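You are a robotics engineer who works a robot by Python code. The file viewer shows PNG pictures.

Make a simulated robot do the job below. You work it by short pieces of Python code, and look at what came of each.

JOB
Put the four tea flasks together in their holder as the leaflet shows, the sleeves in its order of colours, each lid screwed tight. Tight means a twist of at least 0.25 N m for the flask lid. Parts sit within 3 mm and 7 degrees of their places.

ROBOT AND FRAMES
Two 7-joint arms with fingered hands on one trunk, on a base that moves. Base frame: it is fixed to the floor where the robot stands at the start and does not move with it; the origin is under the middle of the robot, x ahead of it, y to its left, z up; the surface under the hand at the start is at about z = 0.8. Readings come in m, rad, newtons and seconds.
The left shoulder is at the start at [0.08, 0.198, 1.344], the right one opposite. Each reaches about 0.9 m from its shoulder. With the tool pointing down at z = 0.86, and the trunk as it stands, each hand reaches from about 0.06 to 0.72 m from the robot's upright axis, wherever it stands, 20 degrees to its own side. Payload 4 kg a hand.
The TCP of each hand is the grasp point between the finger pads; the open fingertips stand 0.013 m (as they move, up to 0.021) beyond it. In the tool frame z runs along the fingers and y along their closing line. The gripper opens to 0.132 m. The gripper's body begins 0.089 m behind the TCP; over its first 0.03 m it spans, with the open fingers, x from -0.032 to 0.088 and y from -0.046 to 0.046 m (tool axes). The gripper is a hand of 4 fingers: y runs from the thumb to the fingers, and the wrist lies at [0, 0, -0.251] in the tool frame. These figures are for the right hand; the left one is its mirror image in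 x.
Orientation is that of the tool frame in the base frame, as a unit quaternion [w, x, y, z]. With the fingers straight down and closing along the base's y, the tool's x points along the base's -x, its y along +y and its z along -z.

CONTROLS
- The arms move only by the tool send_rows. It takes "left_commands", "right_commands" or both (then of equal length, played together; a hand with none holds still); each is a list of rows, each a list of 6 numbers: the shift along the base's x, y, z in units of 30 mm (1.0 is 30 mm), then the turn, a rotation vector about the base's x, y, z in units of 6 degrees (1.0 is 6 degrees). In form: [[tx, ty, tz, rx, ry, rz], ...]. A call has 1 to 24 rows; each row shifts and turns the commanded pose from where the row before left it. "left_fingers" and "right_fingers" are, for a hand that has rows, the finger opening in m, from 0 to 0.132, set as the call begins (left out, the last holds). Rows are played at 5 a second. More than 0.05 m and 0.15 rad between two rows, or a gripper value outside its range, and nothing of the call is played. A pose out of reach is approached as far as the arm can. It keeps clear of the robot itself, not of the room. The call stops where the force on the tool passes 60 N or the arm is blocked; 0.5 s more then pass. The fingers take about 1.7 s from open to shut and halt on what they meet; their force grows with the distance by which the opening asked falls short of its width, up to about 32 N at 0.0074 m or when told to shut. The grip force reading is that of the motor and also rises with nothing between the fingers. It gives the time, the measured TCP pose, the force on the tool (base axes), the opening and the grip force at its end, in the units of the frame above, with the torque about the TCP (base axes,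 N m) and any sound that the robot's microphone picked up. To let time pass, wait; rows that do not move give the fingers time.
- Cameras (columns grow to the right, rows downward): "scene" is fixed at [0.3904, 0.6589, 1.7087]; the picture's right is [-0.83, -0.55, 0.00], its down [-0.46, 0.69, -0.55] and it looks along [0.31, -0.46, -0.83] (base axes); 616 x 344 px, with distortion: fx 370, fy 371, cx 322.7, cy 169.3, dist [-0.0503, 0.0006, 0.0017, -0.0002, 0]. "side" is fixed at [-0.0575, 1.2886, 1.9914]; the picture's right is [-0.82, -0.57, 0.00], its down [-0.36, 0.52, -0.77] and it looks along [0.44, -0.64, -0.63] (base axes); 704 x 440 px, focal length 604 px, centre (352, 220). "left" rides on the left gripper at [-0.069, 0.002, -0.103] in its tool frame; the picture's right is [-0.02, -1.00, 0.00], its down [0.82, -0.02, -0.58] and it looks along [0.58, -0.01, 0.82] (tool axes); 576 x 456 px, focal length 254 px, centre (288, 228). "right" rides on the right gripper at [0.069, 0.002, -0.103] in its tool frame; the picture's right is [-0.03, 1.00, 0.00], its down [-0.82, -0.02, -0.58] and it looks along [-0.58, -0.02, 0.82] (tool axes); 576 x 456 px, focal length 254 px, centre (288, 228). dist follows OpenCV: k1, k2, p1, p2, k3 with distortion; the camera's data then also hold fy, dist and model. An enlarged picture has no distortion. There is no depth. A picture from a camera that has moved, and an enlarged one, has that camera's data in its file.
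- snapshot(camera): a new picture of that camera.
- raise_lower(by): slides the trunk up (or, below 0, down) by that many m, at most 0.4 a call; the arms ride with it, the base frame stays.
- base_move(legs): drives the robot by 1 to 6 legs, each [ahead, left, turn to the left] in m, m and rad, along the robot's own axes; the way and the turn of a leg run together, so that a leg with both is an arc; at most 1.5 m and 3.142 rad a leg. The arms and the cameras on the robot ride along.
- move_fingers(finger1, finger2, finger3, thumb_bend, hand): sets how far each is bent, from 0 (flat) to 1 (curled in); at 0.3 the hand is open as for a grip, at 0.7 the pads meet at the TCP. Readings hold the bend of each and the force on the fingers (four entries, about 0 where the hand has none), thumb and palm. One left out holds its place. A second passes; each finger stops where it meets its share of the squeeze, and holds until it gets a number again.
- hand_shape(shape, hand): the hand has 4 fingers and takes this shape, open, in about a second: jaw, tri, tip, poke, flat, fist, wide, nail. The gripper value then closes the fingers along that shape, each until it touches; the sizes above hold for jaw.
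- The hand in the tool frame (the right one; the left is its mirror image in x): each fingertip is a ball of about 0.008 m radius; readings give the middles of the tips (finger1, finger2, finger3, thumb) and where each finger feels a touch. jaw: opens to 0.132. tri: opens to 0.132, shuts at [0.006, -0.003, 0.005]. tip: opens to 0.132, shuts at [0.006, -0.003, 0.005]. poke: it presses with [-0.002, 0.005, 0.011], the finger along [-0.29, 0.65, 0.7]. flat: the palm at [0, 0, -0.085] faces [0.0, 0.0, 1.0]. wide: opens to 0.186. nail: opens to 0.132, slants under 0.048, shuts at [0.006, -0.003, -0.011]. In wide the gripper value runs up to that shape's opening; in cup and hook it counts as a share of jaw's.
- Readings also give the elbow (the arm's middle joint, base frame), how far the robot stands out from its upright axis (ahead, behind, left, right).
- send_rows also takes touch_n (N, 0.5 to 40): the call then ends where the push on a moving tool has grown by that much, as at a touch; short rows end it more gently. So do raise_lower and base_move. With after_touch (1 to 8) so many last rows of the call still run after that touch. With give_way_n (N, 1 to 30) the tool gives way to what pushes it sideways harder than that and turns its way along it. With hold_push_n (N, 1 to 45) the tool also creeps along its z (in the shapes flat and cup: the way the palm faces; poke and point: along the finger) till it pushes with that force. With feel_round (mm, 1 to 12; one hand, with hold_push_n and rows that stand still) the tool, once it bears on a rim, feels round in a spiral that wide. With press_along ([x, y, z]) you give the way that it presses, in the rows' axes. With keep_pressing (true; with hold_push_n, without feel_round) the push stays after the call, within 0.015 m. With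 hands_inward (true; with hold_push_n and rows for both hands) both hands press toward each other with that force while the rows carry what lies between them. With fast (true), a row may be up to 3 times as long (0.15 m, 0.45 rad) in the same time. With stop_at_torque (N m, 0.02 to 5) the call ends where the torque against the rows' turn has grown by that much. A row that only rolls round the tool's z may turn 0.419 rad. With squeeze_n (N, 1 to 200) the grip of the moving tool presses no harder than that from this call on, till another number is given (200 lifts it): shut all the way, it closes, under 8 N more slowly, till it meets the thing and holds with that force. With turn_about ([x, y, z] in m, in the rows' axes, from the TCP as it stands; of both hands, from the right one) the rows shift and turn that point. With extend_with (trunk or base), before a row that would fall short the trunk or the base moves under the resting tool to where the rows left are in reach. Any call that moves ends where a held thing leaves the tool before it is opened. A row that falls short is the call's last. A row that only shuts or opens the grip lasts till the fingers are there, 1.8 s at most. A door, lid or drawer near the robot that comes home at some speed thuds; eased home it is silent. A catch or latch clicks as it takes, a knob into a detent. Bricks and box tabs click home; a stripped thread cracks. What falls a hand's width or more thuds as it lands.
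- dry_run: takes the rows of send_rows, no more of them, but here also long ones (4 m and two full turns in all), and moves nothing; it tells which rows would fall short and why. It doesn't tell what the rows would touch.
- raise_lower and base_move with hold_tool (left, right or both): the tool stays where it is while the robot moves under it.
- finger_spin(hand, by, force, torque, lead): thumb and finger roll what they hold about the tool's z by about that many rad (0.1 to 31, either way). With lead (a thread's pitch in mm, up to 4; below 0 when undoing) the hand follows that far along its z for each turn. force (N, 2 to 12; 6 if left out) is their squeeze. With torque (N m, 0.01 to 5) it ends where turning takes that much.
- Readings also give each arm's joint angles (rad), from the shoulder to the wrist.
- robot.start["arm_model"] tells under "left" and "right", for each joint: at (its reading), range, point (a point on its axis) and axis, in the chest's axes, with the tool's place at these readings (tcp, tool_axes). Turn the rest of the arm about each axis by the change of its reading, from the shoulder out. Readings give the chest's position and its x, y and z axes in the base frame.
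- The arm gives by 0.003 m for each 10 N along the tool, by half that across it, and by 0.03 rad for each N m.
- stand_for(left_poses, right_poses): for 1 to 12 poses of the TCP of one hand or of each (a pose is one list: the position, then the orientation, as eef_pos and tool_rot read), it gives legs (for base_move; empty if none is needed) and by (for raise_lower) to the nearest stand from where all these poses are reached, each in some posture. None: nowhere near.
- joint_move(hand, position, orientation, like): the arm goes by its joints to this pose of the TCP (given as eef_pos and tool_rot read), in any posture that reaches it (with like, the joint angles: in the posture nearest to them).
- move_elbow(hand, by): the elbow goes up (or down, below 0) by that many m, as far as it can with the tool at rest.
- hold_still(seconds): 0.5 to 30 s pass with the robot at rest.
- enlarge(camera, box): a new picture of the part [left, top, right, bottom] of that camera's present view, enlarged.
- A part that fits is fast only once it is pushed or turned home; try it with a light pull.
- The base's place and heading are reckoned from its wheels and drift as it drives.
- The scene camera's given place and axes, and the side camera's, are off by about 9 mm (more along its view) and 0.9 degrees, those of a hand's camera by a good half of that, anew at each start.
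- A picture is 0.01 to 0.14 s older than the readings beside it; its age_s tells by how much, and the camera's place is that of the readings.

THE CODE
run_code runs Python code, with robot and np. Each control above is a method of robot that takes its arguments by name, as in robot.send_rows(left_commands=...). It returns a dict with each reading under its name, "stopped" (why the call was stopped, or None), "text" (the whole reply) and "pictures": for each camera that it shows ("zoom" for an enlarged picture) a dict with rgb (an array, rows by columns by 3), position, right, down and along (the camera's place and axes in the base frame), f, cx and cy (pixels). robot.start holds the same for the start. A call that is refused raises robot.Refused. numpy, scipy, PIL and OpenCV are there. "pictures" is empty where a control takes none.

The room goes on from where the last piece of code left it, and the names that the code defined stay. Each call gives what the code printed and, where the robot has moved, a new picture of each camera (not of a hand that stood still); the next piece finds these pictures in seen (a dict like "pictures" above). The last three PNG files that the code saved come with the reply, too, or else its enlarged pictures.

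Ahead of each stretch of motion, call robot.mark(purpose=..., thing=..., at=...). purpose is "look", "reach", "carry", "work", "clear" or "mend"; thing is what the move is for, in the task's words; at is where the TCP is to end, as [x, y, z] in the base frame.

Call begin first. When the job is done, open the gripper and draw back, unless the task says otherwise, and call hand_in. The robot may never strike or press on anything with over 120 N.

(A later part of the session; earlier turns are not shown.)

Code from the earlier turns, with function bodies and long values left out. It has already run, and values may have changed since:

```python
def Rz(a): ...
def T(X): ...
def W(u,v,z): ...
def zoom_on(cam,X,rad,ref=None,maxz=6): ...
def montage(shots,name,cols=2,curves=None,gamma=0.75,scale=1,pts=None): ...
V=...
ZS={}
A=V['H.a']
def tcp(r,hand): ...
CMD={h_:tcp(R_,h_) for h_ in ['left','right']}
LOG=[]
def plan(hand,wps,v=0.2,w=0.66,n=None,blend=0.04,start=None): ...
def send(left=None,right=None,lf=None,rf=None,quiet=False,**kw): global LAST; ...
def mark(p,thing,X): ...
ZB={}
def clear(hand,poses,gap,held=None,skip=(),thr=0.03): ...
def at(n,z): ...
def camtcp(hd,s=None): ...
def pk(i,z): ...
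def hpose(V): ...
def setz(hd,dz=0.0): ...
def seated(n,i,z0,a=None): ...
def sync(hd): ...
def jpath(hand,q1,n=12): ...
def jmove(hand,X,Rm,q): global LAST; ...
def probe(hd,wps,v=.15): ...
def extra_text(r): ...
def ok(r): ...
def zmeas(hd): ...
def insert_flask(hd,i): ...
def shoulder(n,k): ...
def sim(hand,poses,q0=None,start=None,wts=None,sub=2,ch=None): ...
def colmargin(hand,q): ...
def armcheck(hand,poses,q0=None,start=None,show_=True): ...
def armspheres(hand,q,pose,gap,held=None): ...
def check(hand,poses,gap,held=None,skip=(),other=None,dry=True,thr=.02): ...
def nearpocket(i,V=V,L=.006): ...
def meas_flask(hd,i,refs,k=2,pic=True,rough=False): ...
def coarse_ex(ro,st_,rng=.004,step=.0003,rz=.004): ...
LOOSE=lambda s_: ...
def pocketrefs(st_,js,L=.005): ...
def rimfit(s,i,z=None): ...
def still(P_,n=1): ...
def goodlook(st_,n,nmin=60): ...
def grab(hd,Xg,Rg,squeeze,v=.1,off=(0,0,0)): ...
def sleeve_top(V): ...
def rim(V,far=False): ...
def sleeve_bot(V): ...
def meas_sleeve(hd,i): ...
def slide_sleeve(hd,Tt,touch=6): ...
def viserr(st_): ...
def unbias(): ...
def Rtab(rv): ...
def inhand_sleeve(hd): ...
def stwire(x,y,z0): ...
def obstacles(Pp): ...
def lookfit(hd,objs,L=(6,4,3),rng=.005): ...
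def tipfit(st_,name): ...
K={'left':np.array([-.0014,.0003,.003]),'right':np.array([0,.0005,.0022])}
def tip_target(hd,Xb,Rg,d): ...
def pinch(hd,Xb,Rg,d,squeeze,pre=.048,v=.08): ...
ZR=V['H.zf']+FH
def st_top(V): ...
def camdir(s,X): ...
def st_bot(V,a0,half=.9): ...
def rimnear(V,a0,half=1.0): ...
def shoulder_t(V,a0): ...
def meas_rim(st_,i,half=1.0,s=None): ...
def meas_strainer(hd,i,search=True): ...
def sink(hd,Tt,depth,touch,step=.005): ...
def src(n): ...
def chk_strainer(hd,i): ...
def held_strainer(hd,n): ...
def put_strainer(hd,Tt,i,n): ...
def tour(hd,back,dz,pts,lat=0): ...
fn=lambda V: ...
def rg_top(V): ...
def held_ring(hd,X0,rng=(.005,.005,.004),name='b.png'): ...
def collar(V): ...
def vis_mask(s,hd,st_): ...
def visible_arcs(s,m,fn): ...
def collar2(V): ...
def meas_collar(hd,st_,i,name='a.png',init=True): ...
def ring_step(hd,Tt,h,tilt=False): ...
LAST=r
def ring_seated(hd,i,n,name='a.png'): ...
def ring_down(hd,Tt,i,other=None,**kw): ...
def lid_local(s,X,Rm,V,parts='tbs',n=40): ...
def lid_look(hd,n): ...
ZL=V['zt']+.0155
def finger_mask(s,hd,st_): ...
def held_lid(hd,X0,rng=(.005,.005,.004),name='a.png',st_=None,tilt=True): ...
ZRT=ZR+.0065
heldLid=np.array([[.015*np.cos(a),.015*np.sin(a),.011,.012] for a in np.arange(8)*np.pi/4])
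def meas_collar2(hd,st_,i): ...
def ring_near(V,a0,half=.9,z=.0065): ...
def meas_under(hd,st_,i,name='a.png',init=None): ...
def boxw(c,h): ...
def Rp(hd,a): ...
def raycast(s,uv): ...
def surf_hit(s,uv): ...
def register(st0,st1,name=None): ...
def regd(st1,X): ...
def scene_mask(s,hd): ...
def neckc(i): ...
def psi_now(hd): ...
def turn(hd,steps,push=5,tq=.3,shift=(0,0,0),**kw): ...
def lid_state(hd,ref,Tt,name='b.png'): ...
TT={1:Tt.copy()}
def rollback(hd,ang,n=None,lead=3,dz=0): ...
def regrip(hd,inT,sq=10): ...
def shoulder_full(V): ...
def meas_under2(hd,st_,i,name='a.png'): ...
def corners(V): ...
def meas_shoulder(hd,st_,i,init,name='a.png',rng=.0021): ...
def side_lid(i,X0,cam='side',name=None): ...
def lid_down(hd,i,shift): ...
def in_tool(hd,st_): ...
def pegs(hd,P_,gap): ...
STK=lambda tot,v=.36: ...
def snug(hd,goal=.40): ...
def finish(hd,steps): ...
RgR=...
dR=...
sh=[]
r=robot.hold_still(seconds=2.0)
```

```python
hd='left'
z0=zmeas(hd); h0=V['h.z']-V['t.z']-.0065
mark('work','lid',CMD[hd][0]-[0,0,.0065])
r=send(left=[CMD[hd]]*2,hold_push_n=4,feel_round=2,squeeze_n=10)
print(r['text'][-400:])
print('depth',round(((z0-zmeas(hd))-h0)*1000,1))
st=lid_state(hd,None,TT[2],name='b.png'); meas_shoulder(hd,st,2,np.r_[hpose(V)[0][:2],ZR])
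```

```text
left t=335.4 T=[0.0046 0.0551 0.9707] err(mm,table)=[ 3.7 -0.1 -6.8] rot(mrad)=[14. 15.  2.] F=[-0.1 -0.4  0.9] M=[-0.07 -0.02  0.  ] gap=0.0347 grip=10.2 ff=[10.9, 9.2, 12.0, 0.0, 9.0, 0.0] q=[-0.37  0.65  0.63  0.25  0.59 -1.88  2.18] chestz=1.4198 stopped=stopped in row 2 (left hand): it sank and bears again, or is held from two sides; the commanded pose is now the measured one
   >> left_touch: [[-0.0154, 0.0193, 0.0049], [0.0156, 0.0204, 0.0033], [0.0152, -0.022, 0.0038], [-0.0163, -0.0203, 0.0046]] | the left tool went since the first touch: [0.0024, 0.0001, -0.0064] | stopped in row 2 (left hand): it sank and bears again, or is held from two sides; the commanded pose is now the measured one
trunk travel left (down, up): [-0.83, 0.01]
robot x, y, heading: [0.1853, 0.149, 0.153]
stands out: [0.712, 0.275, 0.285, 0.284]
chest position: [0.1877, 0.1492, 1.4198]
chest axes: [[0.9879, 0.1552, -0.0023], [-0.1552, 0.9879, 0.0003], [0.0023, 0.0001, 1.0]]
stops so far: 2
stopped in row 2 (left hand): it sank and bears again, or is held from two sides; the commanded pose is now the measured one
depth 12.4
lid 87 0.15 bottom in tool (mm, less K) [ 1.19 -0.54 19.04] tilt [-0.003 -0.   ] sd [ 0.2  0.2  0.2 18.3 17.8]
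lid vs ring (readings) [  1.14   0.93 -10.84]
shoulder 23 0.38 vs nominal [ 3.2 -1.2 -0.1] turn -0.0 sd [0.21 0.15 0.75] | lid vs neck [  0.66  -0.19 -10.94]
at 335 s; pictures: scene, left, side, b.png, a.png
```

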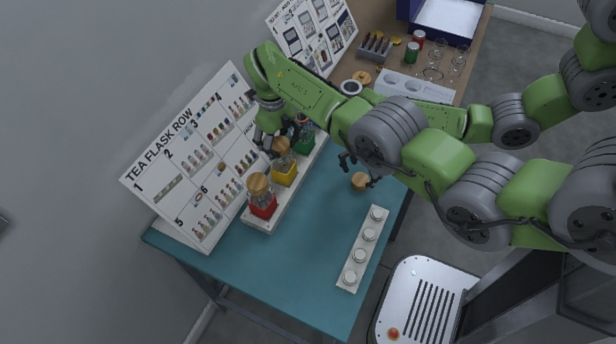

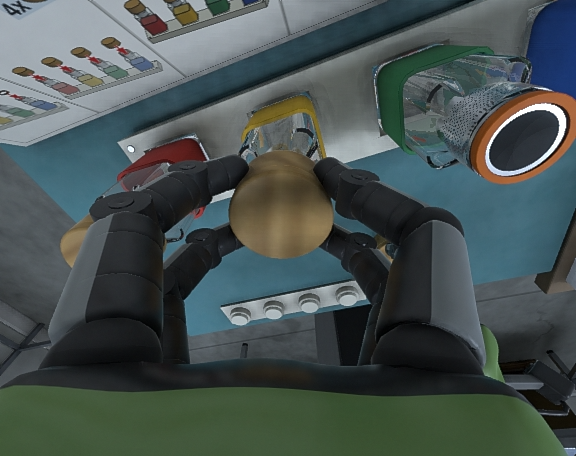

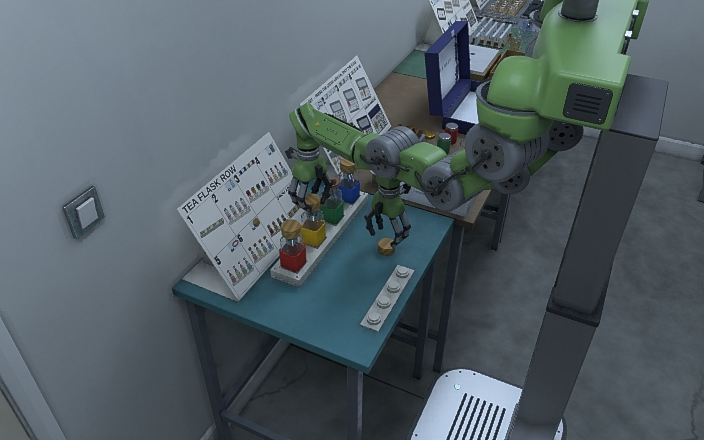

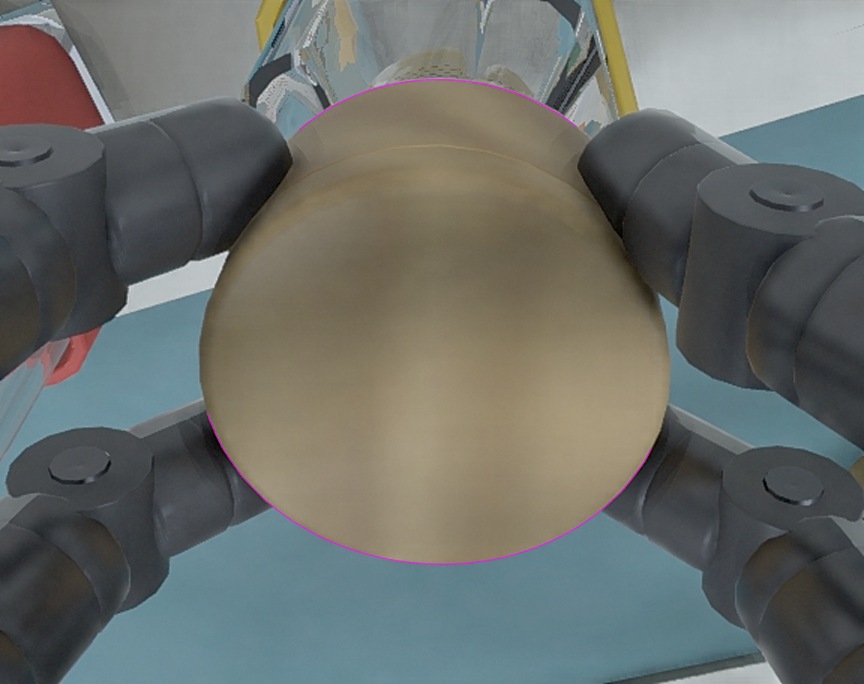

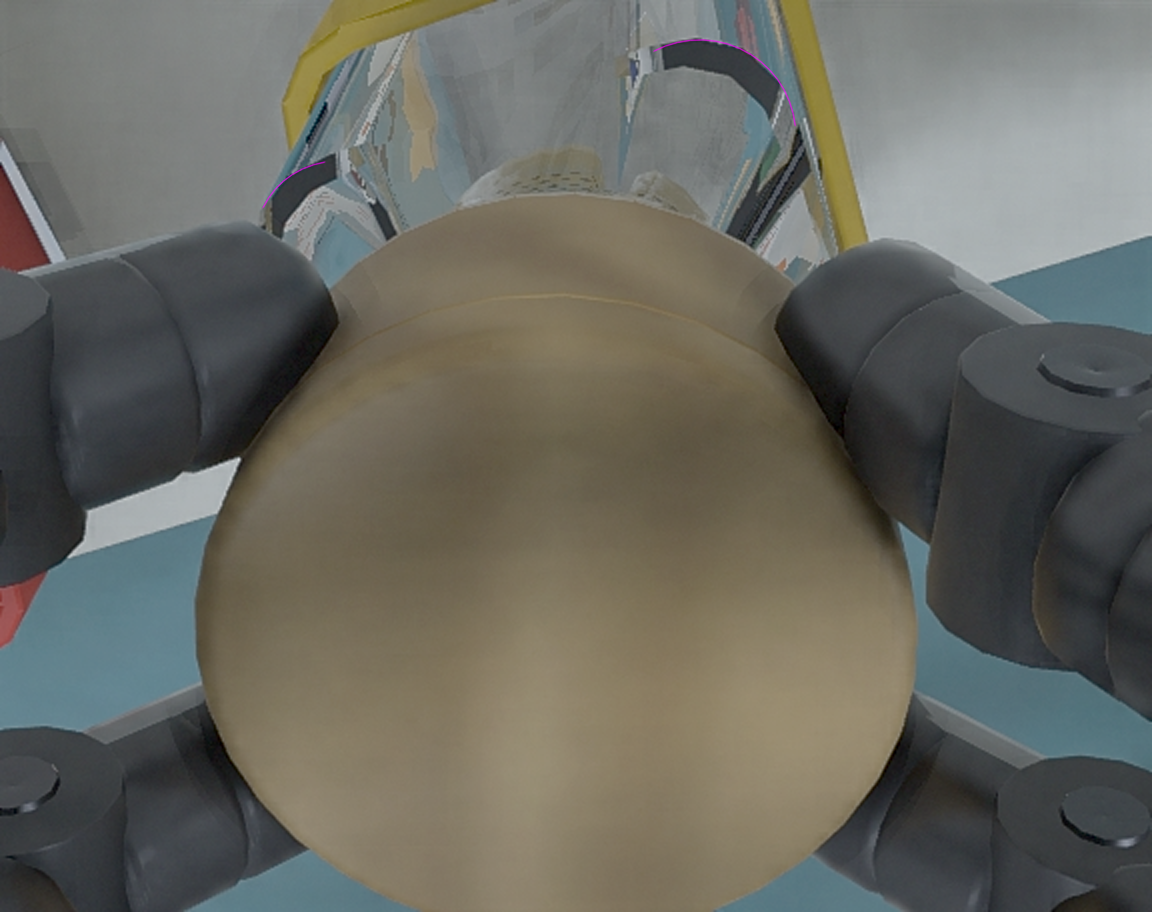

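```python
hd='left'; sync(hd)
Xl=hpose(V)[0]; print('lid - tcp (mm, table)',np.round(Rz(-A)@(Xl-camtcp(hd,ZS[st,'full'])[0])*1000,1),'K in table',np.round(Rz(-A)@CMD[hd][1]@K[hd]*1000,1),'tool z',np.round(Rz(-A)@CMD[hd][1][:,2],3),'psi',psi_now(hd))
Xc,Rc=CMD[hd]; P_=[(Xc,Rz(-a)@Rc) for a in np.cumsum(STK(5.0))]
print(check(hd,P_,.035,skip=('lB','r2','sB','f2','yellow')))
```

```text
lid - tcp (mm, table) [ -0.2  -0.  -22. ] K in table [ 1.4 -0.2 -3. ] tool z [-0.015  0.014 -1.   ] psi 160.10803097132725
clear left 16 rows {}
arm left: column 0.179 (row 7, end 0.196) ikerr 0.2 limit j4 0.23 elbow z 1.22 q [-0.35  0.74  0.18  0.77  0.74 -2.1  -2.71]
   arm-arm 0.067 (row 8)
dry: every row is in reach
True
at 335 s; pictures: scene, side
```

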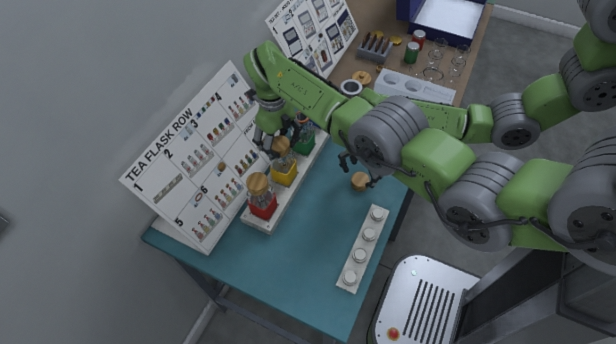

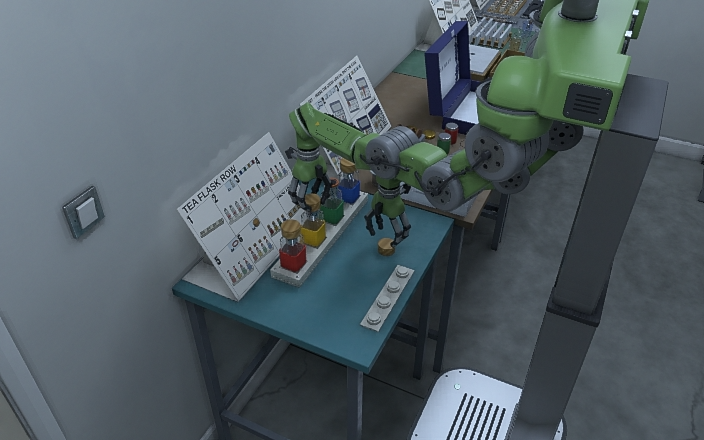

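```python
def turn(hd,steps,push=5,tq=.3,shift=(0,0,0),level=False,**kw):
    Xc,Rc=CMD[hd]; z0=zmeas(hd); e=z0-Xc[2]; q0=LAST[hd+'_joint angles'][6]; R0_=tcp(LAST,hd)[1]; X=Xc+Rz(A)@np.array(shift)/1000
    if level: Rc=Rp(hd,psi_now(hd))
    P_=[(X,Rz(-a)@Rc) for a in np.cumsum(steps)]
    if push: kw['hold_push_n']=push
    if tq: kw['stop_at_torque']=tq
    r=send(**{hd:P_},**kw)
    R1=tcp(r,hd)[1]; Dm=R1@R0_.T; a=-np.arctan2(Dm[1,0],Dm[0,0]); est=abs(r[hd+'_joint angles'][6]-q0); a+=2*np.pi*np.round((np.sign(sum(steps))*est-a)/(2*np.pi))
    if r['stopped']: CMD[hd]=(X,Rz(-a)@Rc)
    setz(hd,-e); print('turned',round(np.degrees(a),1),'deg, sank',round((z0-zmeas(hd))*1000,1),'mm, torque z',r[hd+'_wrist_torque'][2],'q7',r[hd+'_joint angles'][6]); return r
mark('work','lid',CMD[hd][0]-[0,0,.0025])
r=turn(hd,STK(5.1),push=4,tq=.22,shift=(-1.2,.2,0),level=True)
print(psi_now(hd))
```

```text
left t=339.1 T=[0.0031 0.0563 0.9683] err(mm,table)=[ 0.   0.6 -2.7] rot(mrad)=[ -1.  10. -10.] F=[-2.   1.5  4.4] M=[0.04 0.05 0.03] gap=0.0345 grip=9.8 ff=[12.4, 10.6, 11.2, 0.0, 9.3, 0.0] q=[-0.36  0.69  0.26  0.73  0.71 -2.08 -2.82] chestz=1.4212 stopped=None
   >> left_touch: [[-0.0151, 0.0203, 0.0049], [0.0145, 0.0196, 0.0047], [0.0147, -0.0229, 0.005], [-0.0161, -0.0194, 0.0033]]
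turned 292.8 deg, sank 2.9 mm, torque z 0.03 q7 -2.824
-132.69408056194172
at 339 s; pictures: scene, left, side
```

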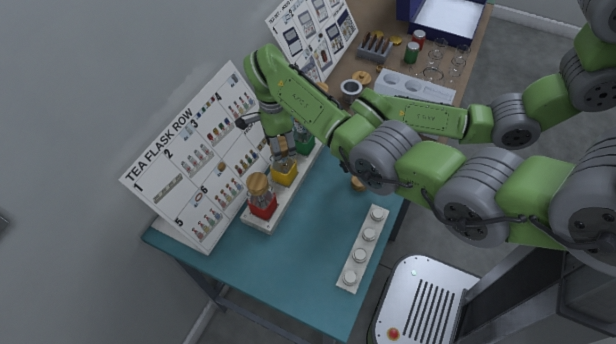

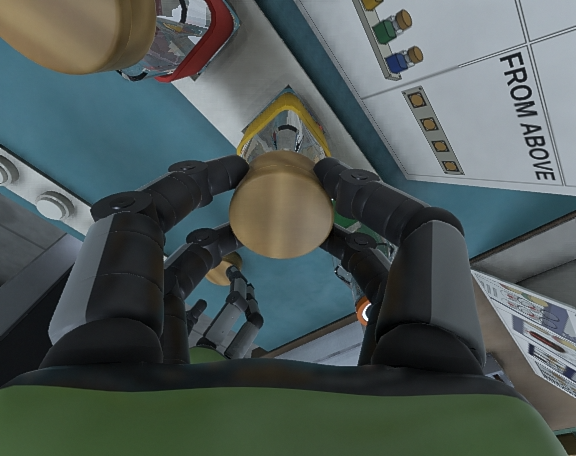

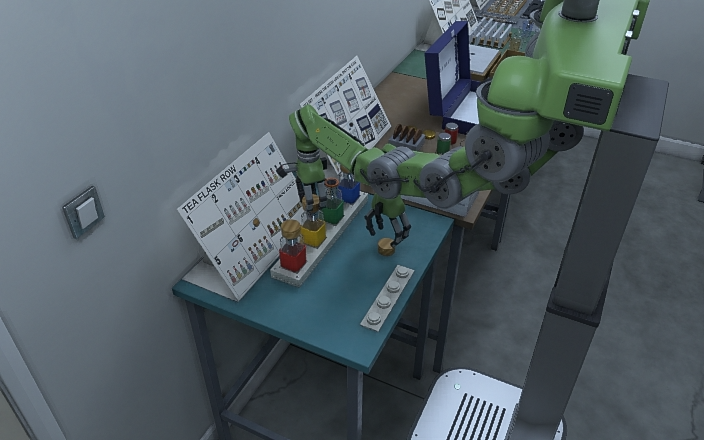

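```python
P_=rollback(hd,5.1,lead=2,dz=.0025)
good=check(hd,P_,.052,skip=('lB','r2','sB','f2','yellow'))
assert good
mark('work','lid',P_[-1][0])
r=send(left=P_,lf=.052,fast=True)
st=lid_state(hd,None,TT[2],name=None); inT=in_tool(hd,st); print(np.round(inT*1000,1),psi_now(hd))
```

```text
clear left 16 rows {}
arm left: column 0.181 (row 12, end 0.184) ikerr 0.1 limit j4 0.09 elbow z 1.22 q [-0.36  0.64  0.71  0.12  0.56 -1.78  2.13]
   arm-arm 0.065 (row 1)
dry: every row is in reach
left t=344.4 T=[0.0047 0.0553 0.9702] err(mm,table)=[ 1.6 -0.3 -0.4] rot(mrad)=[1. 6. 2.] F=[-0.   0.6 -0.7] M=[ 0.02 -0.02  0.01] gap=0.0533 grip=0.2 ff=[0.0, 0.0, 0.0, 0.1, 0.1, 0.0] q=[-0.36  0.61  0.69  0.24  0.6  -1.87  2.18] chestz=1.4166 stopped=None
lid 100 0.2 bottom in tool (mm, less K) [ 2.38 -0.26 20.37] tilt [-0.   -0.01] sd [ 0.2  0.2  0.2 15.9 17.1]
lid vs ring (readings) [  1.31   2.03 -13.81]
[ 2.4 -0.3 20.4] 160.21885897795363
at 344 s; pictures: scene, left, side, 1154_zoom.png
```

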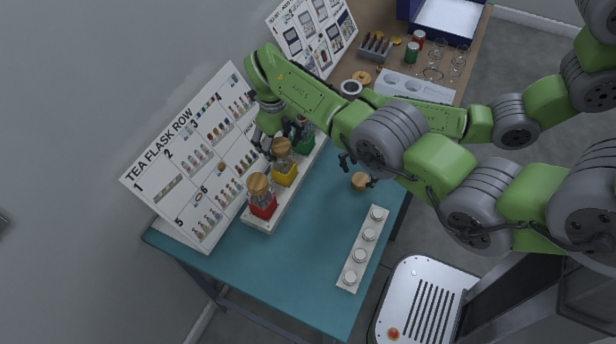

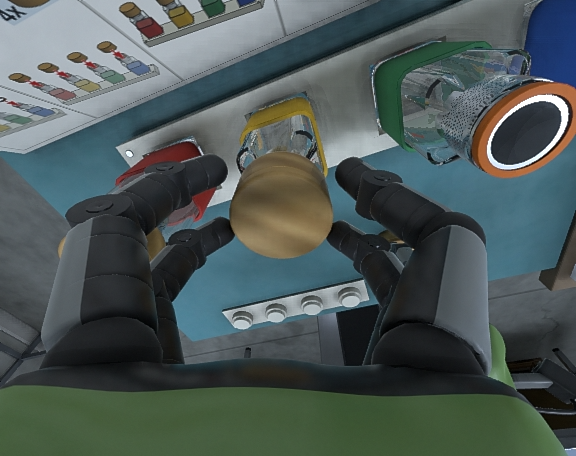

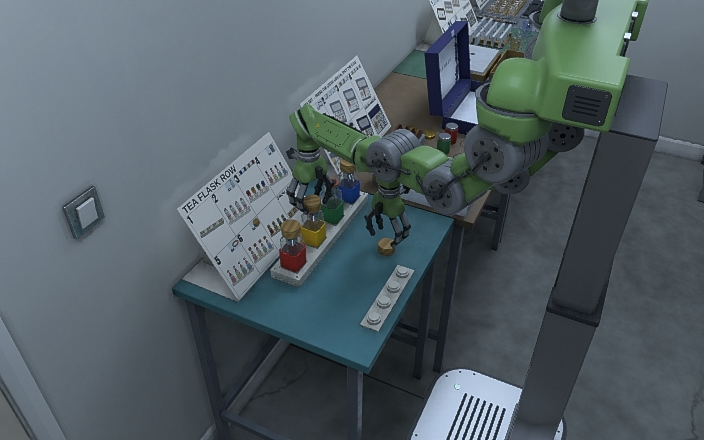

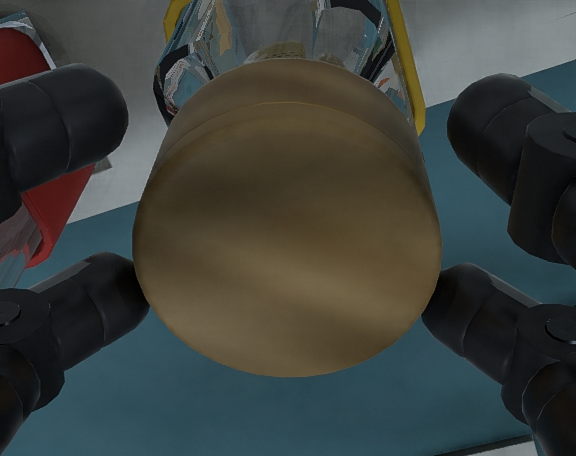

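```python
mark('work','lid',CMD[hd][0]-[0,0,.004])
r=regrip(hd,inT)
assert r['left_grip_force']>5
r=turn(hd,STK(5.1),push=4,tq=.22)
print(psi_now(hd))
# plan for the right hand
Xg=tip_target('right',at('lC',ZL),RgR,dR); print(T(Xg),T(CMD['right'][0]))
```

```text
left t=345.6 T=[0.0004 0.0553 0.9696] err(mm,table)=[-1.6 -0.3  0.4] rot(mrad)=[ 0.  8. -6.] F=[1.2 0.6 0.2] M=[-0.   -0.02 -0.01] gap=0.036 grip=9.8 ff=[3.1, 3.9, 2.4, 0.0, 3.8, 0.0] q=[-0.36  0.59  0.7   0.24  0.6  -1.87  2.18] chestz=1.4166 stopped=None
   >> left_touch: [[-0.0149, 0.0213, 0.0043], [0.0158, 0.0208, 0.0055], [0.0147, -0.0197, 0.0051], [-0.0164, -0.0197, 0.0048]]
left t=349.2 T=[0.0006 0.0561 0.9658] err(mm,table)=[-1.4  0.5 -3.4] rot(mrad)=[-2.  6. -6.] F=[-0.5  1.1  3.7] M=[0.01 0.03 0.01] gap=0.0357 grip=10.5 ff=[9.1, 9.8, 7.5, 0.0, 9.8, 0.0] q=[-0.36  0.67  0.29  0.73  0.71 -2.09 -2.82] chestz=1.4172 stopped=None
   >> left_touch: [[-0.0152, 0.0202, 0.0056], [0.0165, 0.0207, 0.006], [0.0144, -0.0207, 0.0043], [-0.0162, -0.0207, 0.0044]]
turned 292.2 deg, sank 2.7 mm, torque z 0.01 q7 -2.815
-132.438876167566
[-0.1961 -0.0275  0.8159] [-0.1948 -0.0285  0.8595]
at 349 s; pictures: scene, left, side
```

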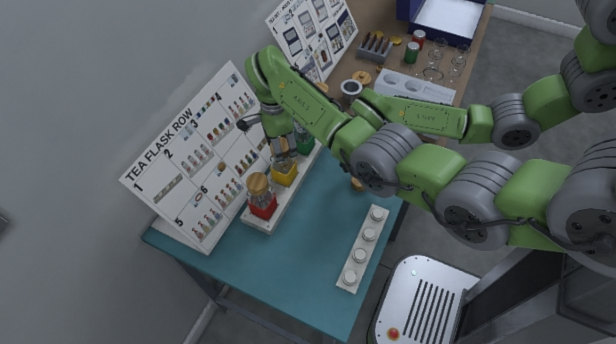

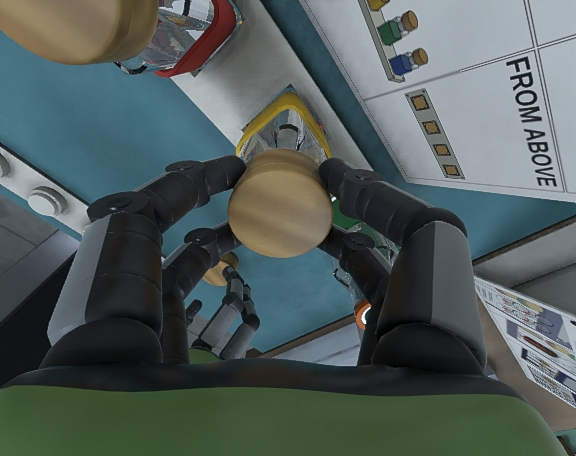

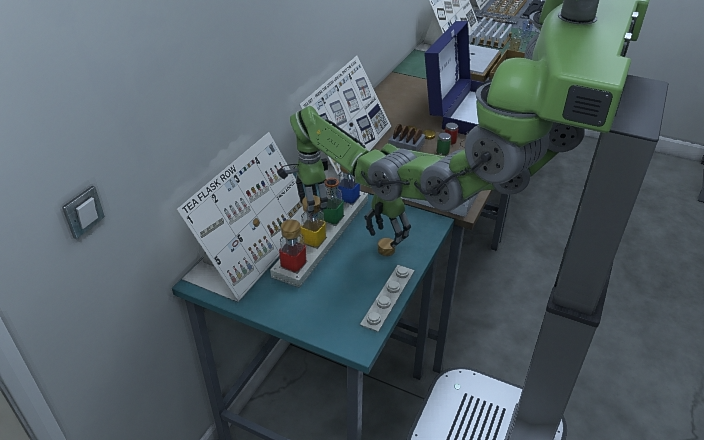

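```python
P_=rollback(hd,5.1,lead=2,dz=.0015)
assert check(hd,P_,.052,skip=('lB','r2','sB','f2','yellow'))
mark('work','lid',P_[-1][0])
r=send(left=P_,lf=.052,fast=True); assert not r['stopped']
st=lid_state(hd,None,TT[2],name=None); inT=in_tool(hd,st); print(np.round(inT*1000,1),psi_now(hd))
assert np.abs(inT-[.001,0,.019]).max()<.004
mark('work','lid',CMD[hd][0]-[0,0,.004])
r=regrip(hd,inT)
assert r['left_grip_force']>5
r=turn(hd,STK(5.1),push=4,tq=.22)
print(psi_now(hd))
```

```text
clear left 16 rows {}
arm left: column 0.180 (row 12, end 0.183) ikerr 0.1 limit j4 0.06 elbow z 1.22 q [-0.36  0.63  0.74  0.1   0.55 -1.78  2.13]
   arm-arm 0.064 (row 1)
dry: every row is in reach
left t=354.1 T=[0.0015 0.0549 0.9656] err(mm,table)=[-0.4 -0.7 -2.4] rot(mrad)=[-0.  6. -2.] F=[ 0.6 -0.9 -0.3] M=[-0.   -0.01  0.  ] gap=0.0523 grip=0.0 ff=[0.1, 0.1, 0.0, 0.1, 0.0, 0.0] q=[-0.36  0.59  0.7   0.25  0.6  -1.87  2.18] chestz=1.4142 stopped=None
lid 101 0.19 bottom in tool (mm, less K) [ 0.4   0.92 17.92] tilt [-0.003 -0.001] sd [ 0.2  0.1  0.2 14.9 17.5]
lid vs ring (readings) [ -1.25   1.7  -16.09]
[ 0.4  0.9 17.9] 159.99046126069646
left t=355.4 T=[0.002  0.0559 0.9664] err(mm,table)=[-0.6 -0.1 -2.7] rot(mrad)=[-0.  6. -4.] F=[0.4 0.8 0. ] M=[-0.03  0.    0.01] gap=0.0347 grip=10.1 ff=[7.9, 8.5, 7.3, 0.1, 8.5, 0.0] q=[-0.36  0.6   0.7   0.24  0.6  -1.87  2.17] chestz=1.4142 stopped=None
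   >> left_touch: [[-0.0156, 0.0187, 0.0045], [0.016, 0.0204, 0.0049], [0.0167, -0.0215, 0.0057], [-0.0157, -0.0198, 0.0048]]
left t=359.0 T=[0.0027 0.056  0.9622] err(mm,table)=[ 0.1  0.  -6.9] rot(mrad)=[-1. 10. -3.] F=[-1.1  1.1  2.2] M=[ 0.04 -0.02  0.03] gap=0.0353 grip=10.3 ff=[9.6, 9.4, 8.2, 0.1, 9.1, 0.0] q=[-0.36  0.67  0.29  0.73  0.72 -2.09 -2.81] chestz=1.4142 stopped=None
   >> left_touch: [[-0.0159, 0.0192, 0.0061], [0.0163, 0.0201, 0.0052], [0.0158, -0.021, 0.0051], [-0.016, -0.0193, 0.0056]]
turned 292.2 deg, sank 4.2 mm, torque z 0.03 q7 -2.81
-132.28274473927692
at 359 s; pictures: scene, side, 1166_zoom.png
```

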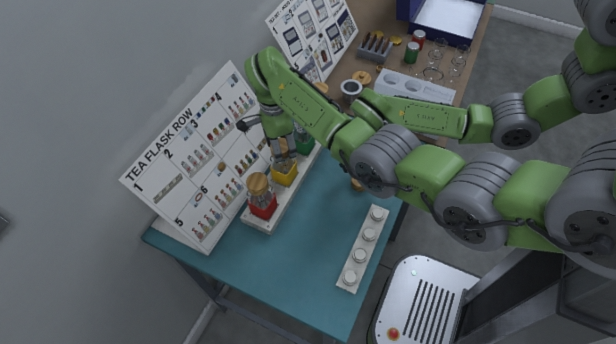

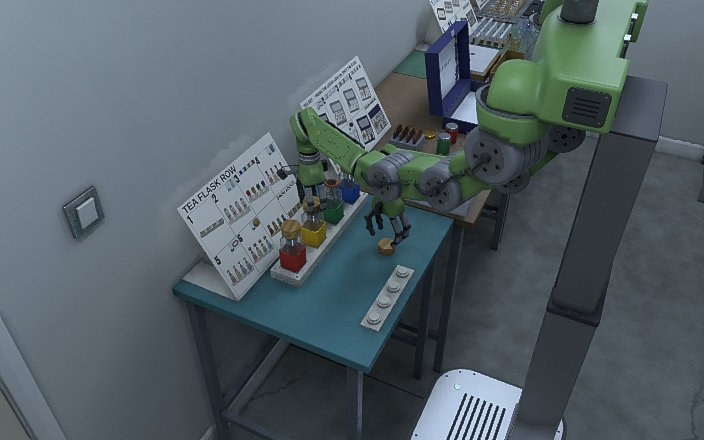

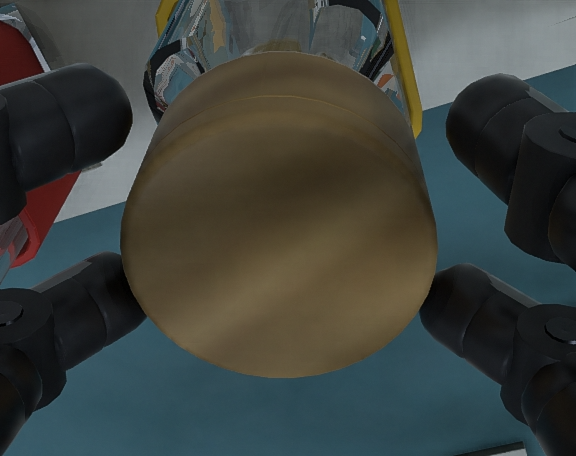

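```python
setz('left')
print(T(LAST['right_eef_pos']),T(CMD['right'][0]))
d=lid_look('right','lC'); print(d,dR)
```

```text
[-0.1949 -0.0297  0.8614] [-0.1948 -0.0285  0.8595]
lC 121 0.14 extra [ 0.5 -1.3  0.2]
   seen err [-0.3 -0.9  3.2]
[-0.2775 -0.9194  3.1511] [ 0.3141 -0.9589  3.1177]
at 359 s; pictures: 1175_zoom.png
```

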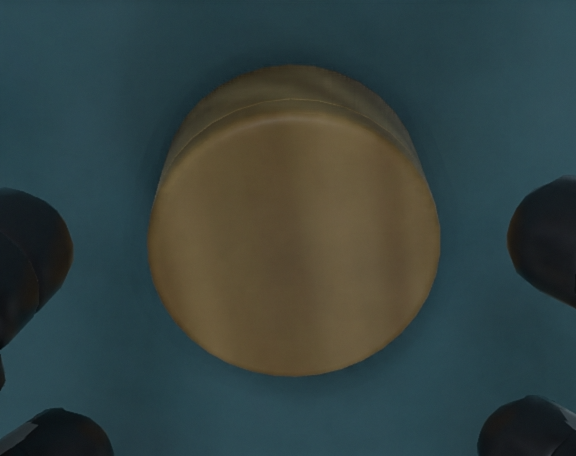

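```python
dR=d
PL=rollback('left',4.9,lead=2,dz=.001)
Xg=tip_target('right',at('lC',ZL),RgR,dR)
PR=plan('right',[(Xg,RgR)],n=9); PR=[CMD['right']]*(len(PL)-len(PR)-1)+PR+[PR[-1]]
g1=check('left',PL,.052,skip=('lB','r2','sB','f2','yellow'),other=PR); clear('right',PR,.06,skip=('lC',))
assert g1
mark('work','lid',PL[-1][0])
r=send(left=PL,right=PR,lf=.052,fast=True); assert not r['stopped']
st=lid_state('left',None,TT[2],name=None); inT=in_tool('left',st); print(np.round(inT*1000,1),psi_now('left'))
st2=lid_state('right',None,at('lC',V['zt']),name='b.png'); inR=in_tool('right',st2); print(np.round(inR*1000,1))
```

```text
clear left 16 rows {}
arm left: column 0.179 (row 12, end 0.181) ikerr 0.1 limit j4 0.11 elbow z 1.22 q [-0.36  0.62  0.73  0.15  0.56 -1.8   1.94]
arm right: column 0.046 (row 13, end 0.048) ikerr 0.0 limit j5 0.33 elbow z 1.11 q [-0.32 -0.27  0.63  1.19  2.54  1.89 -0.02]
   arm-arm 0.062 (row 1)
dry: every row is in reach
clear right 16 rows {'table': (-0.0015, 15)}
left t=364.2 T=[0.0026 0.0561 0.9619] err(mm,table)=[ 0.   0.1 -1.3] rot(mrad)=[ 1.  4. -2.] F=[ 0.   0.2 -0.4] M=[ 0.03  0.04 -0.01] gap=0.0524 grip=0.1 ff=[0.0, 0.1, 0.1, 0.1, 0.0, 0.0] q=[-0.36  0.59  0.68  0.28  0.6  -1.88  1.98] chestz=1.4137 stopped=None
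right t=364.2 T=[-0.1967 -0.0288  0.8165] err(mm,table)=[-1.2 -1.3  0.7] rot(mrad)=[ 1. -2. -5.] F=[-0.1 -0.1  0.4] M=[-0.01  0.   -0.01] gap=0.0592 grip=0.0 ff=[0.0, 0.0, 0.0, 0.0, 0.1, 0.1] q=[-0.32 -0.3   0.7   1.16  2.54  1.87 -0.01] chestz=1.4137 stopped=None
lid 101 0.21 bottom in tool (mm, less K) [ 0.46 -0.36 18.04] tilt [-0.002 -0.011] sd [ 0.2  0.2  0.2 15.7 16.9]
lid vs ring (readings) [ -1.31   1.17 -18.73]
[ 0.5 -0.4 18. ] 148.51036277657977
lid 101 0.14 bottom in tool (mm, less K) [ 0.89  0.09 19.7 ] tilt [-0.006 -0.   ] sd [ 0.1  0.2  0.1 15.2 14.9]
lid vs ring (readings) [-0.11  1.02 -8.32]
[ 0.9  0.1 19.7]
at 364 s; pictures: scene, right, left, side, b.png
```

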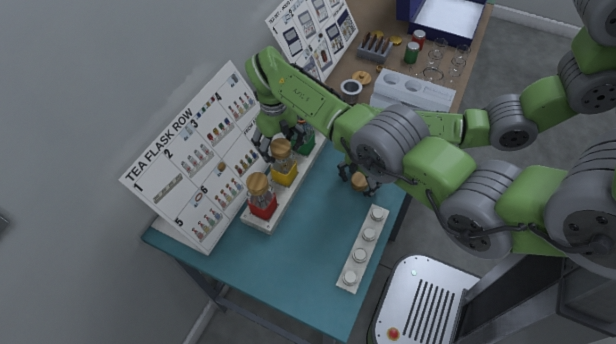

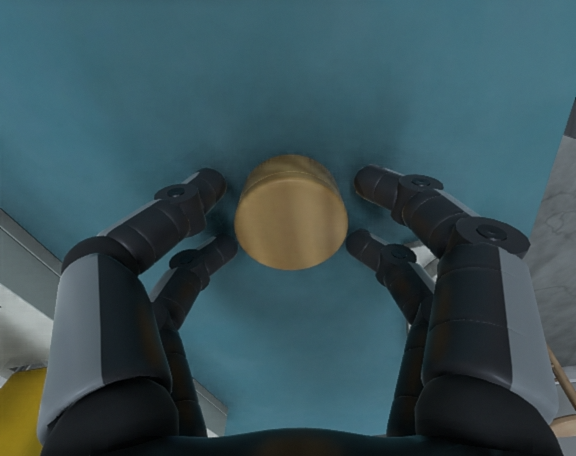

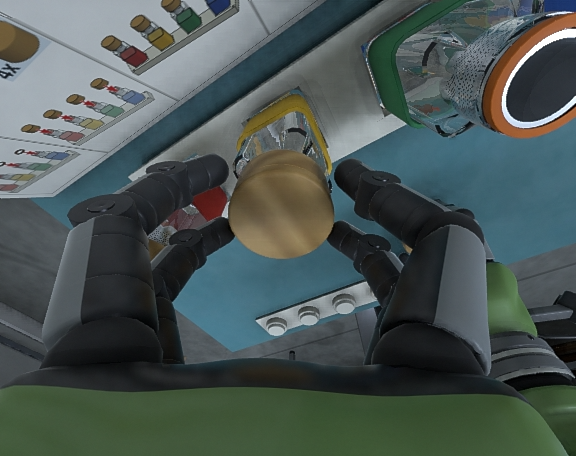

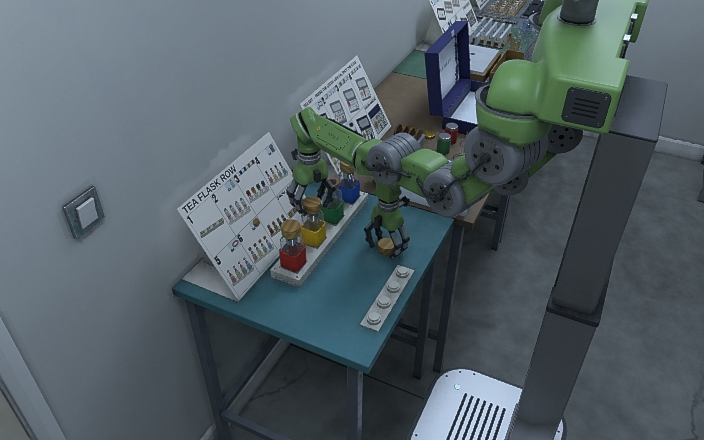

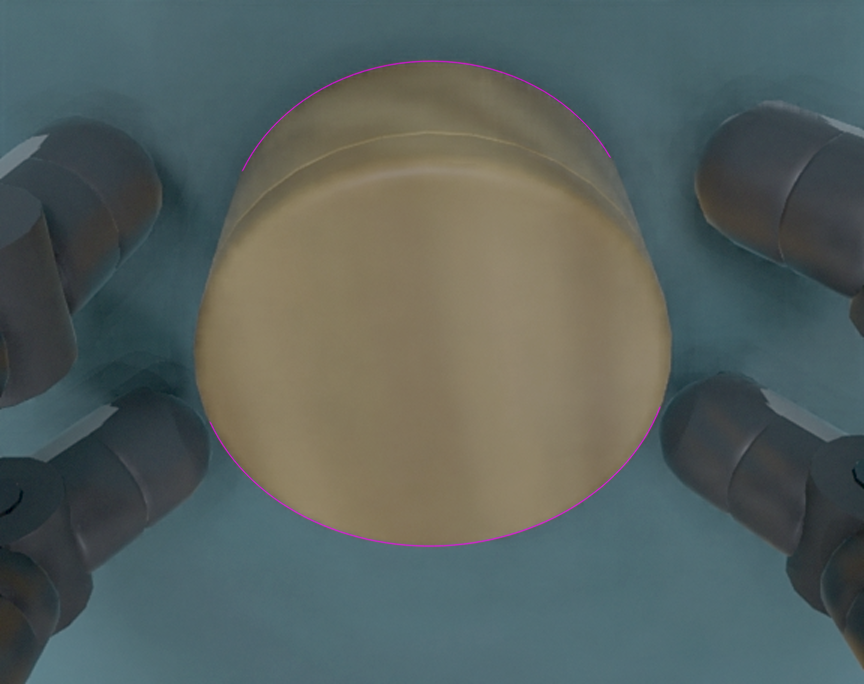

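```python
def rg_target(hd,inT):
    Xc,Rc=CMD[hd]; c0=np.array([.001,.0003,.019]) if hd=='left' else np.array([-.0012,.0004,.020])
    return (Xc+Rc@((inT-c0)*[.8,.8,1]),Rc)
tl=rg_target('left',inT); tr=rg_target('right',inR); tr=(np.r_[tr[0][:2],CMD['right'][0][2]+.0003],tr[1])
mark('work','lid',tl[0]-[0,0,.002])
r=send(left=[tl]*5,right=[tr]*5,lf=0.0,rf=0.0,squeeze_n=10)
assert r['left_grip_force']>5
r=finish('left',[.08,.18]+[.26]*11+[.18]*9)
print(psi_now('left'))
```

```text
left t=366.3 T=[0.0026 0.0557 0.9631] err(mm,table)=[-0.   0.4 -1.1] rot(mrad)=[ 2.  6. -4.] F=[-0.4  0.9 -0.2] M=[0.05 0.02 0.  ] gap=0.0362 grip=9.6 ff=[7.8, 9.3, 9.1, 0.1, 6.9, 0.1] q=[-0.36  0.6   0.67  0.27  0.6  -1.88  1.98] chestz=1.4125 stopped=None
right t=366.3 T=[-0.1945 -0.0283  0.8169] err(mm,table)=[1.2 1.  0.8] rot(mrad)=[ 1. -2. -5.] F=[-0.2  0.1 -0.8] M=[-0.03 -0.01 -0.01] gap=0.0334 grip=8.3 ff=[6.9, 6.7, 6.4, 0.0, 7.8, 0.0] q=[-0.31 -0.3   0.7   1.16  2.54  1.88 -0.01] chestz=1.4125 stopped=None
   >> left_touch: [[-0.0151, 0.019, 0.0041], [0.0162, 0.0211, 0.0043], [0.0153, -0.021, 0.0053], [-0.0146, -0.0223, 0.0052]] | right_touch: [[0.0154, 0.0207, 0.0053], [-0.0148, 0.0207, 0.0048], [-0.0157, -0.0182, 0.0041], [0.0161, -0.0191, 0.0054]]
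left t=370.6 T=[0.0016 0.0542 0.9608] err(mm,table)=[-1.  -1.1 -3.4] rot(mrad)=[  1.   7. 787.] F=[-0.9  1.  -0.4] M=[-0.   -0.01 -0.01] gap=0.0366 grip=9.9 ff=[10.8, 10.4, 10.2, 0.0, 10.9, 0.1] q=[-0.36  0.65  0.36  0.66  0.7  -2.05 -1.88] chestz=1.4125 stopped=stopped in row 19 (left hand): the torque grew by the amount asked; the commanded pose is now the measured one
   >> left_touch: [[-0.0168, 0.0194, 0.005], [0.0156, 0.0185, 0.0045], [0.0161, -0.0202, 0.0053], [-0.0169, -0.0205, 0.0055]] | right_touch: [[0.0169, 0.0215, 0.005], [-0.0143, 0.0206, 0.0049], [-0.0157, -0.0187, 0.0048], [0.0158, -0.0187, 0.0055]] | stopped in row 19 (left hand): the torque grew by the amount asked; the commanded pose is now the measured one
turned 226.3 deg, sank 2.7 mm, torque z -0.01 q7 -1.88
left t=372.1 T=[0.0013 0.0547 0.9608] err(mm,table)=[-0.7  0.4 -0.1] rot(mrad)=[ -2.  -1. 331.] F=[-0.8 -0.5  1.5] M=[ 0.07 -0.01  0.29] gap=0.0367 grip=10.1 ff=[9.0, 11.5, 8.4, 0.0, 11.5, 0.1] q=[-0.36  0.65  0.35  0.66  0.7  -2.06 -1.97] chestz=1.4139 stopped=stopped in row 5 (left hand): the torque grew by the amount asked; the commanded pose is now the measured one
   >> left_touch: [[-0.0153, 0.0185, 0.0055], [0.0155, 0.0176, 0.0041], [0.016, -0.02, 0.005], [-0.0165, -0.0219, 0.0047]] | right_touch: [[0.0158, 0.0214, 0.0052], [-0.0147, 0.0217, 0.0051], [-0.0164, -0.0186, 0.0052], [0.0162, -0.0189, 0.0054]] | stopped in row 5 (left hand): the torque grew by the amount asked; the commanded pose is now the measured one
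turned 5.1 deg, sank -0.3 mm, torque z 0.29 q7 -1.967
-82.95712782419923
at 372 s; pictures: scene, right, left, side
```

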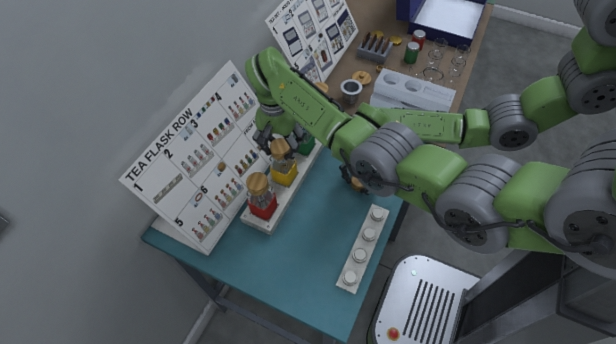

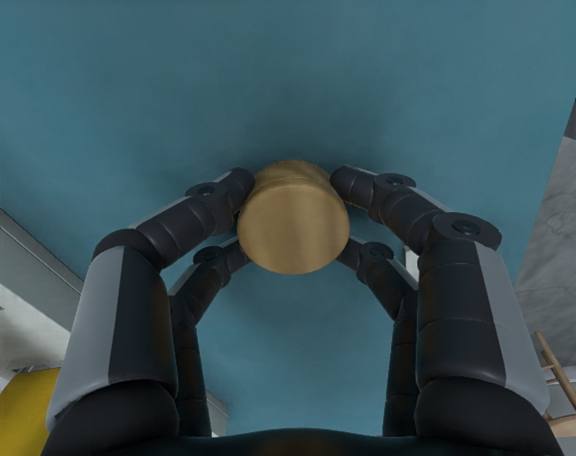

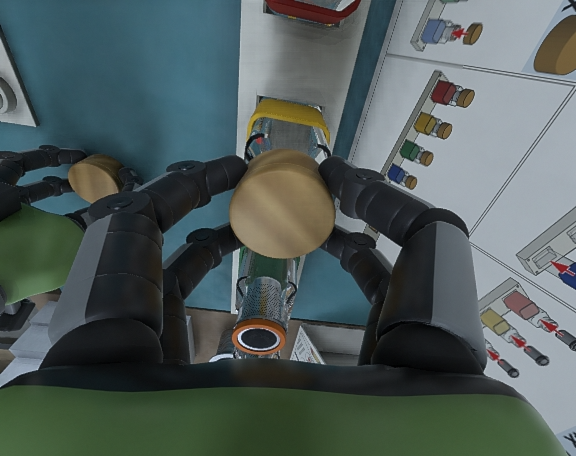

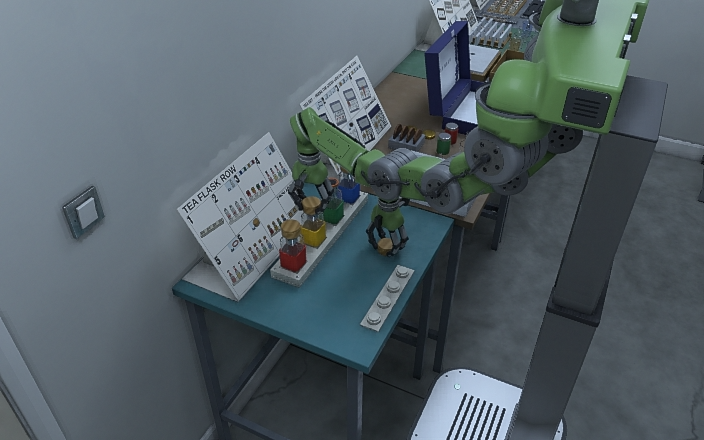

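```python
st=lid_state('left',None,TT[2],name=None)
st2=lid_state('right',None,at('lC',V['zt']),name=None); inR=in_tool('right',st2); print(np.round(inR*1000,1))
print(heldLid if 'heldLid' in globals() else None)
print(pk(3,ZR),T(pk(3,ZR)), 'ZRT',ZRT)
print({k:np.round(v,4) for k,v in TT.items()})
```

```text
lid 91 0.16 bottom in tool (mm, less K) [-0.18 -0.91 17.57] tilt [0.001 0.007] sd [ 0.2  0.2  0.2 18.7 17. ]
lid vs ring (readings) [ -1.36   1.78 -19.18]
lid 89 0.09 bottom in tool (mm, less K) [-1.59  1.01 19.05] tilt [-0.002 -0.005] sd [ 0.2  0.2  0.2 16.  17.8]
lid vs ring (readings) [ 0.36  3.6  -6.15]
[-1.6  1.  19.1]
[[ 0.015   0.      0.011   0.012 ]
 [ 0.0106  0.0106  0.011   0.012 ]
 [ 0.      0.015   0.011   0.012 ]
 [-0.0106  0.0106  0.011   0.012 ]
 [-0.015   0.      0.011   0.012 ]
 [-0.0106 -0.0106  0.011   0.012 ]
 [-0.     -0.015   0.011   0.012 ]
 [ 0.0106 -0.0106  0.011   0.012 ]]
[0.8068 0.1273 0.9538] [-0.     -0.0572  0.9538] ZRT 0.9602785072208785
{1: array([0.7752, 0.3535, 0.9539]), 4: array([0.8245, 0.0116, 0.9537]), 2: array([0.7926, 0.2386, 0.9536])}
at 372 s; pictures: 1199_zoom.png, 1202_zoom.png
```

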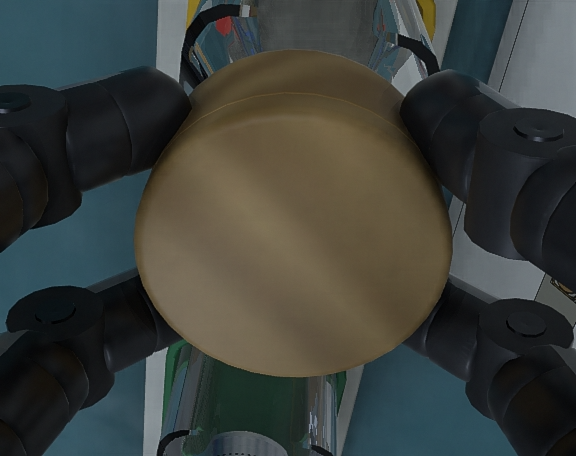

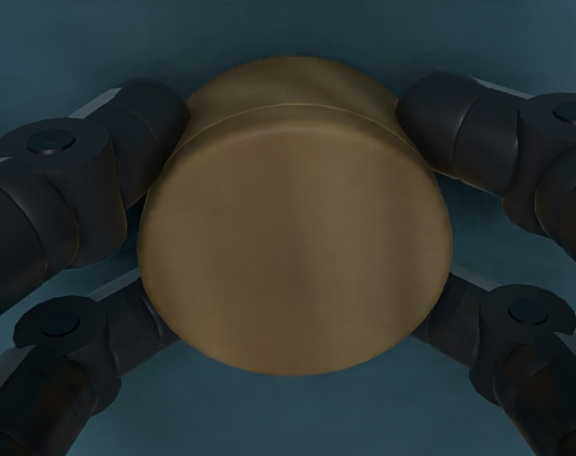

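```python
seated('lB',2,ZRT-.021)
if 'lC' in ZB: print(ZB)
XL,RL=CMD['left']; XR,RR=CMD['right']; pL=psi_now('left'); pR=psi_now('right'); print(pL,pR)
def hover_target(hd,i,psi,inT,h):
    Rg=Rp(hd,psi); return pk(i,ZRT+h)-Rg@(K[hd]+inT),Rg
def mk(psiR=208,nL=None,n=22):
    Xh,Rh=hover_target('right',3,psiR,inR,.02)
    wl=[(XL+[0,0,.055],RL),(W(-.08,.20,1.06),Rp('left',-45)),(W(-.20,.36,1.06),Rp('left',-10))]
    PL=plan('left',wl,v=.2,blend=.03)
    wr=[(XR+[0,0,.07],Rp('right',pR+5)),(W(-.16,-.04,.985),Rp('right',pR+30)),(W(-.07,-.055,1.012),Rp('right',pR+85)),(Xh,Rh)]
    PR=plan('right',wr,v=.2,blend=.04)
    return PL,PR
PL,PR=mk(); print(len(PL),len(PR))
n=max(len(PL),len(PR)); PL2=PL+[PL[-1]]*(n-len(PL))
print(check('right',PR,.034,held=heldLid,skip=('lC',),other=PL2))
clear('left',PL2,.06,skip=())
```

```text
-82.95712782419923 74.70792051897804
13 21
clear right 21 rows {'table': (0.0065, 1), 'r3': (0.0187, 21), 'sC': (0.019, 21)}
arm right: column 0.039 (row 8, end 0.149) ikerr 0.1 limit j4 0.29 elbow z 1.12 q [-0.15  0.36  0.99  0.32  2.44  2.07 -2.6 ]
arm left: column -0.005 (row 13, end -0.005) ikerr 0.2 limit j3 0.07 elbow z 1.21 q [ 0.3  -0.63  1.59  1.06  1.16 -2.72 -0.89]
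   arm-arm 0.072 (row 3)
dry: every row is in reach
True
clear left 21 rows {'f2': (0.0102, 1), 'sB': (0.0118, 1), 'r2': (0.0118, 1), 'lB': (0.0063, 1)}
at 372 s; pictures: scene, side
```

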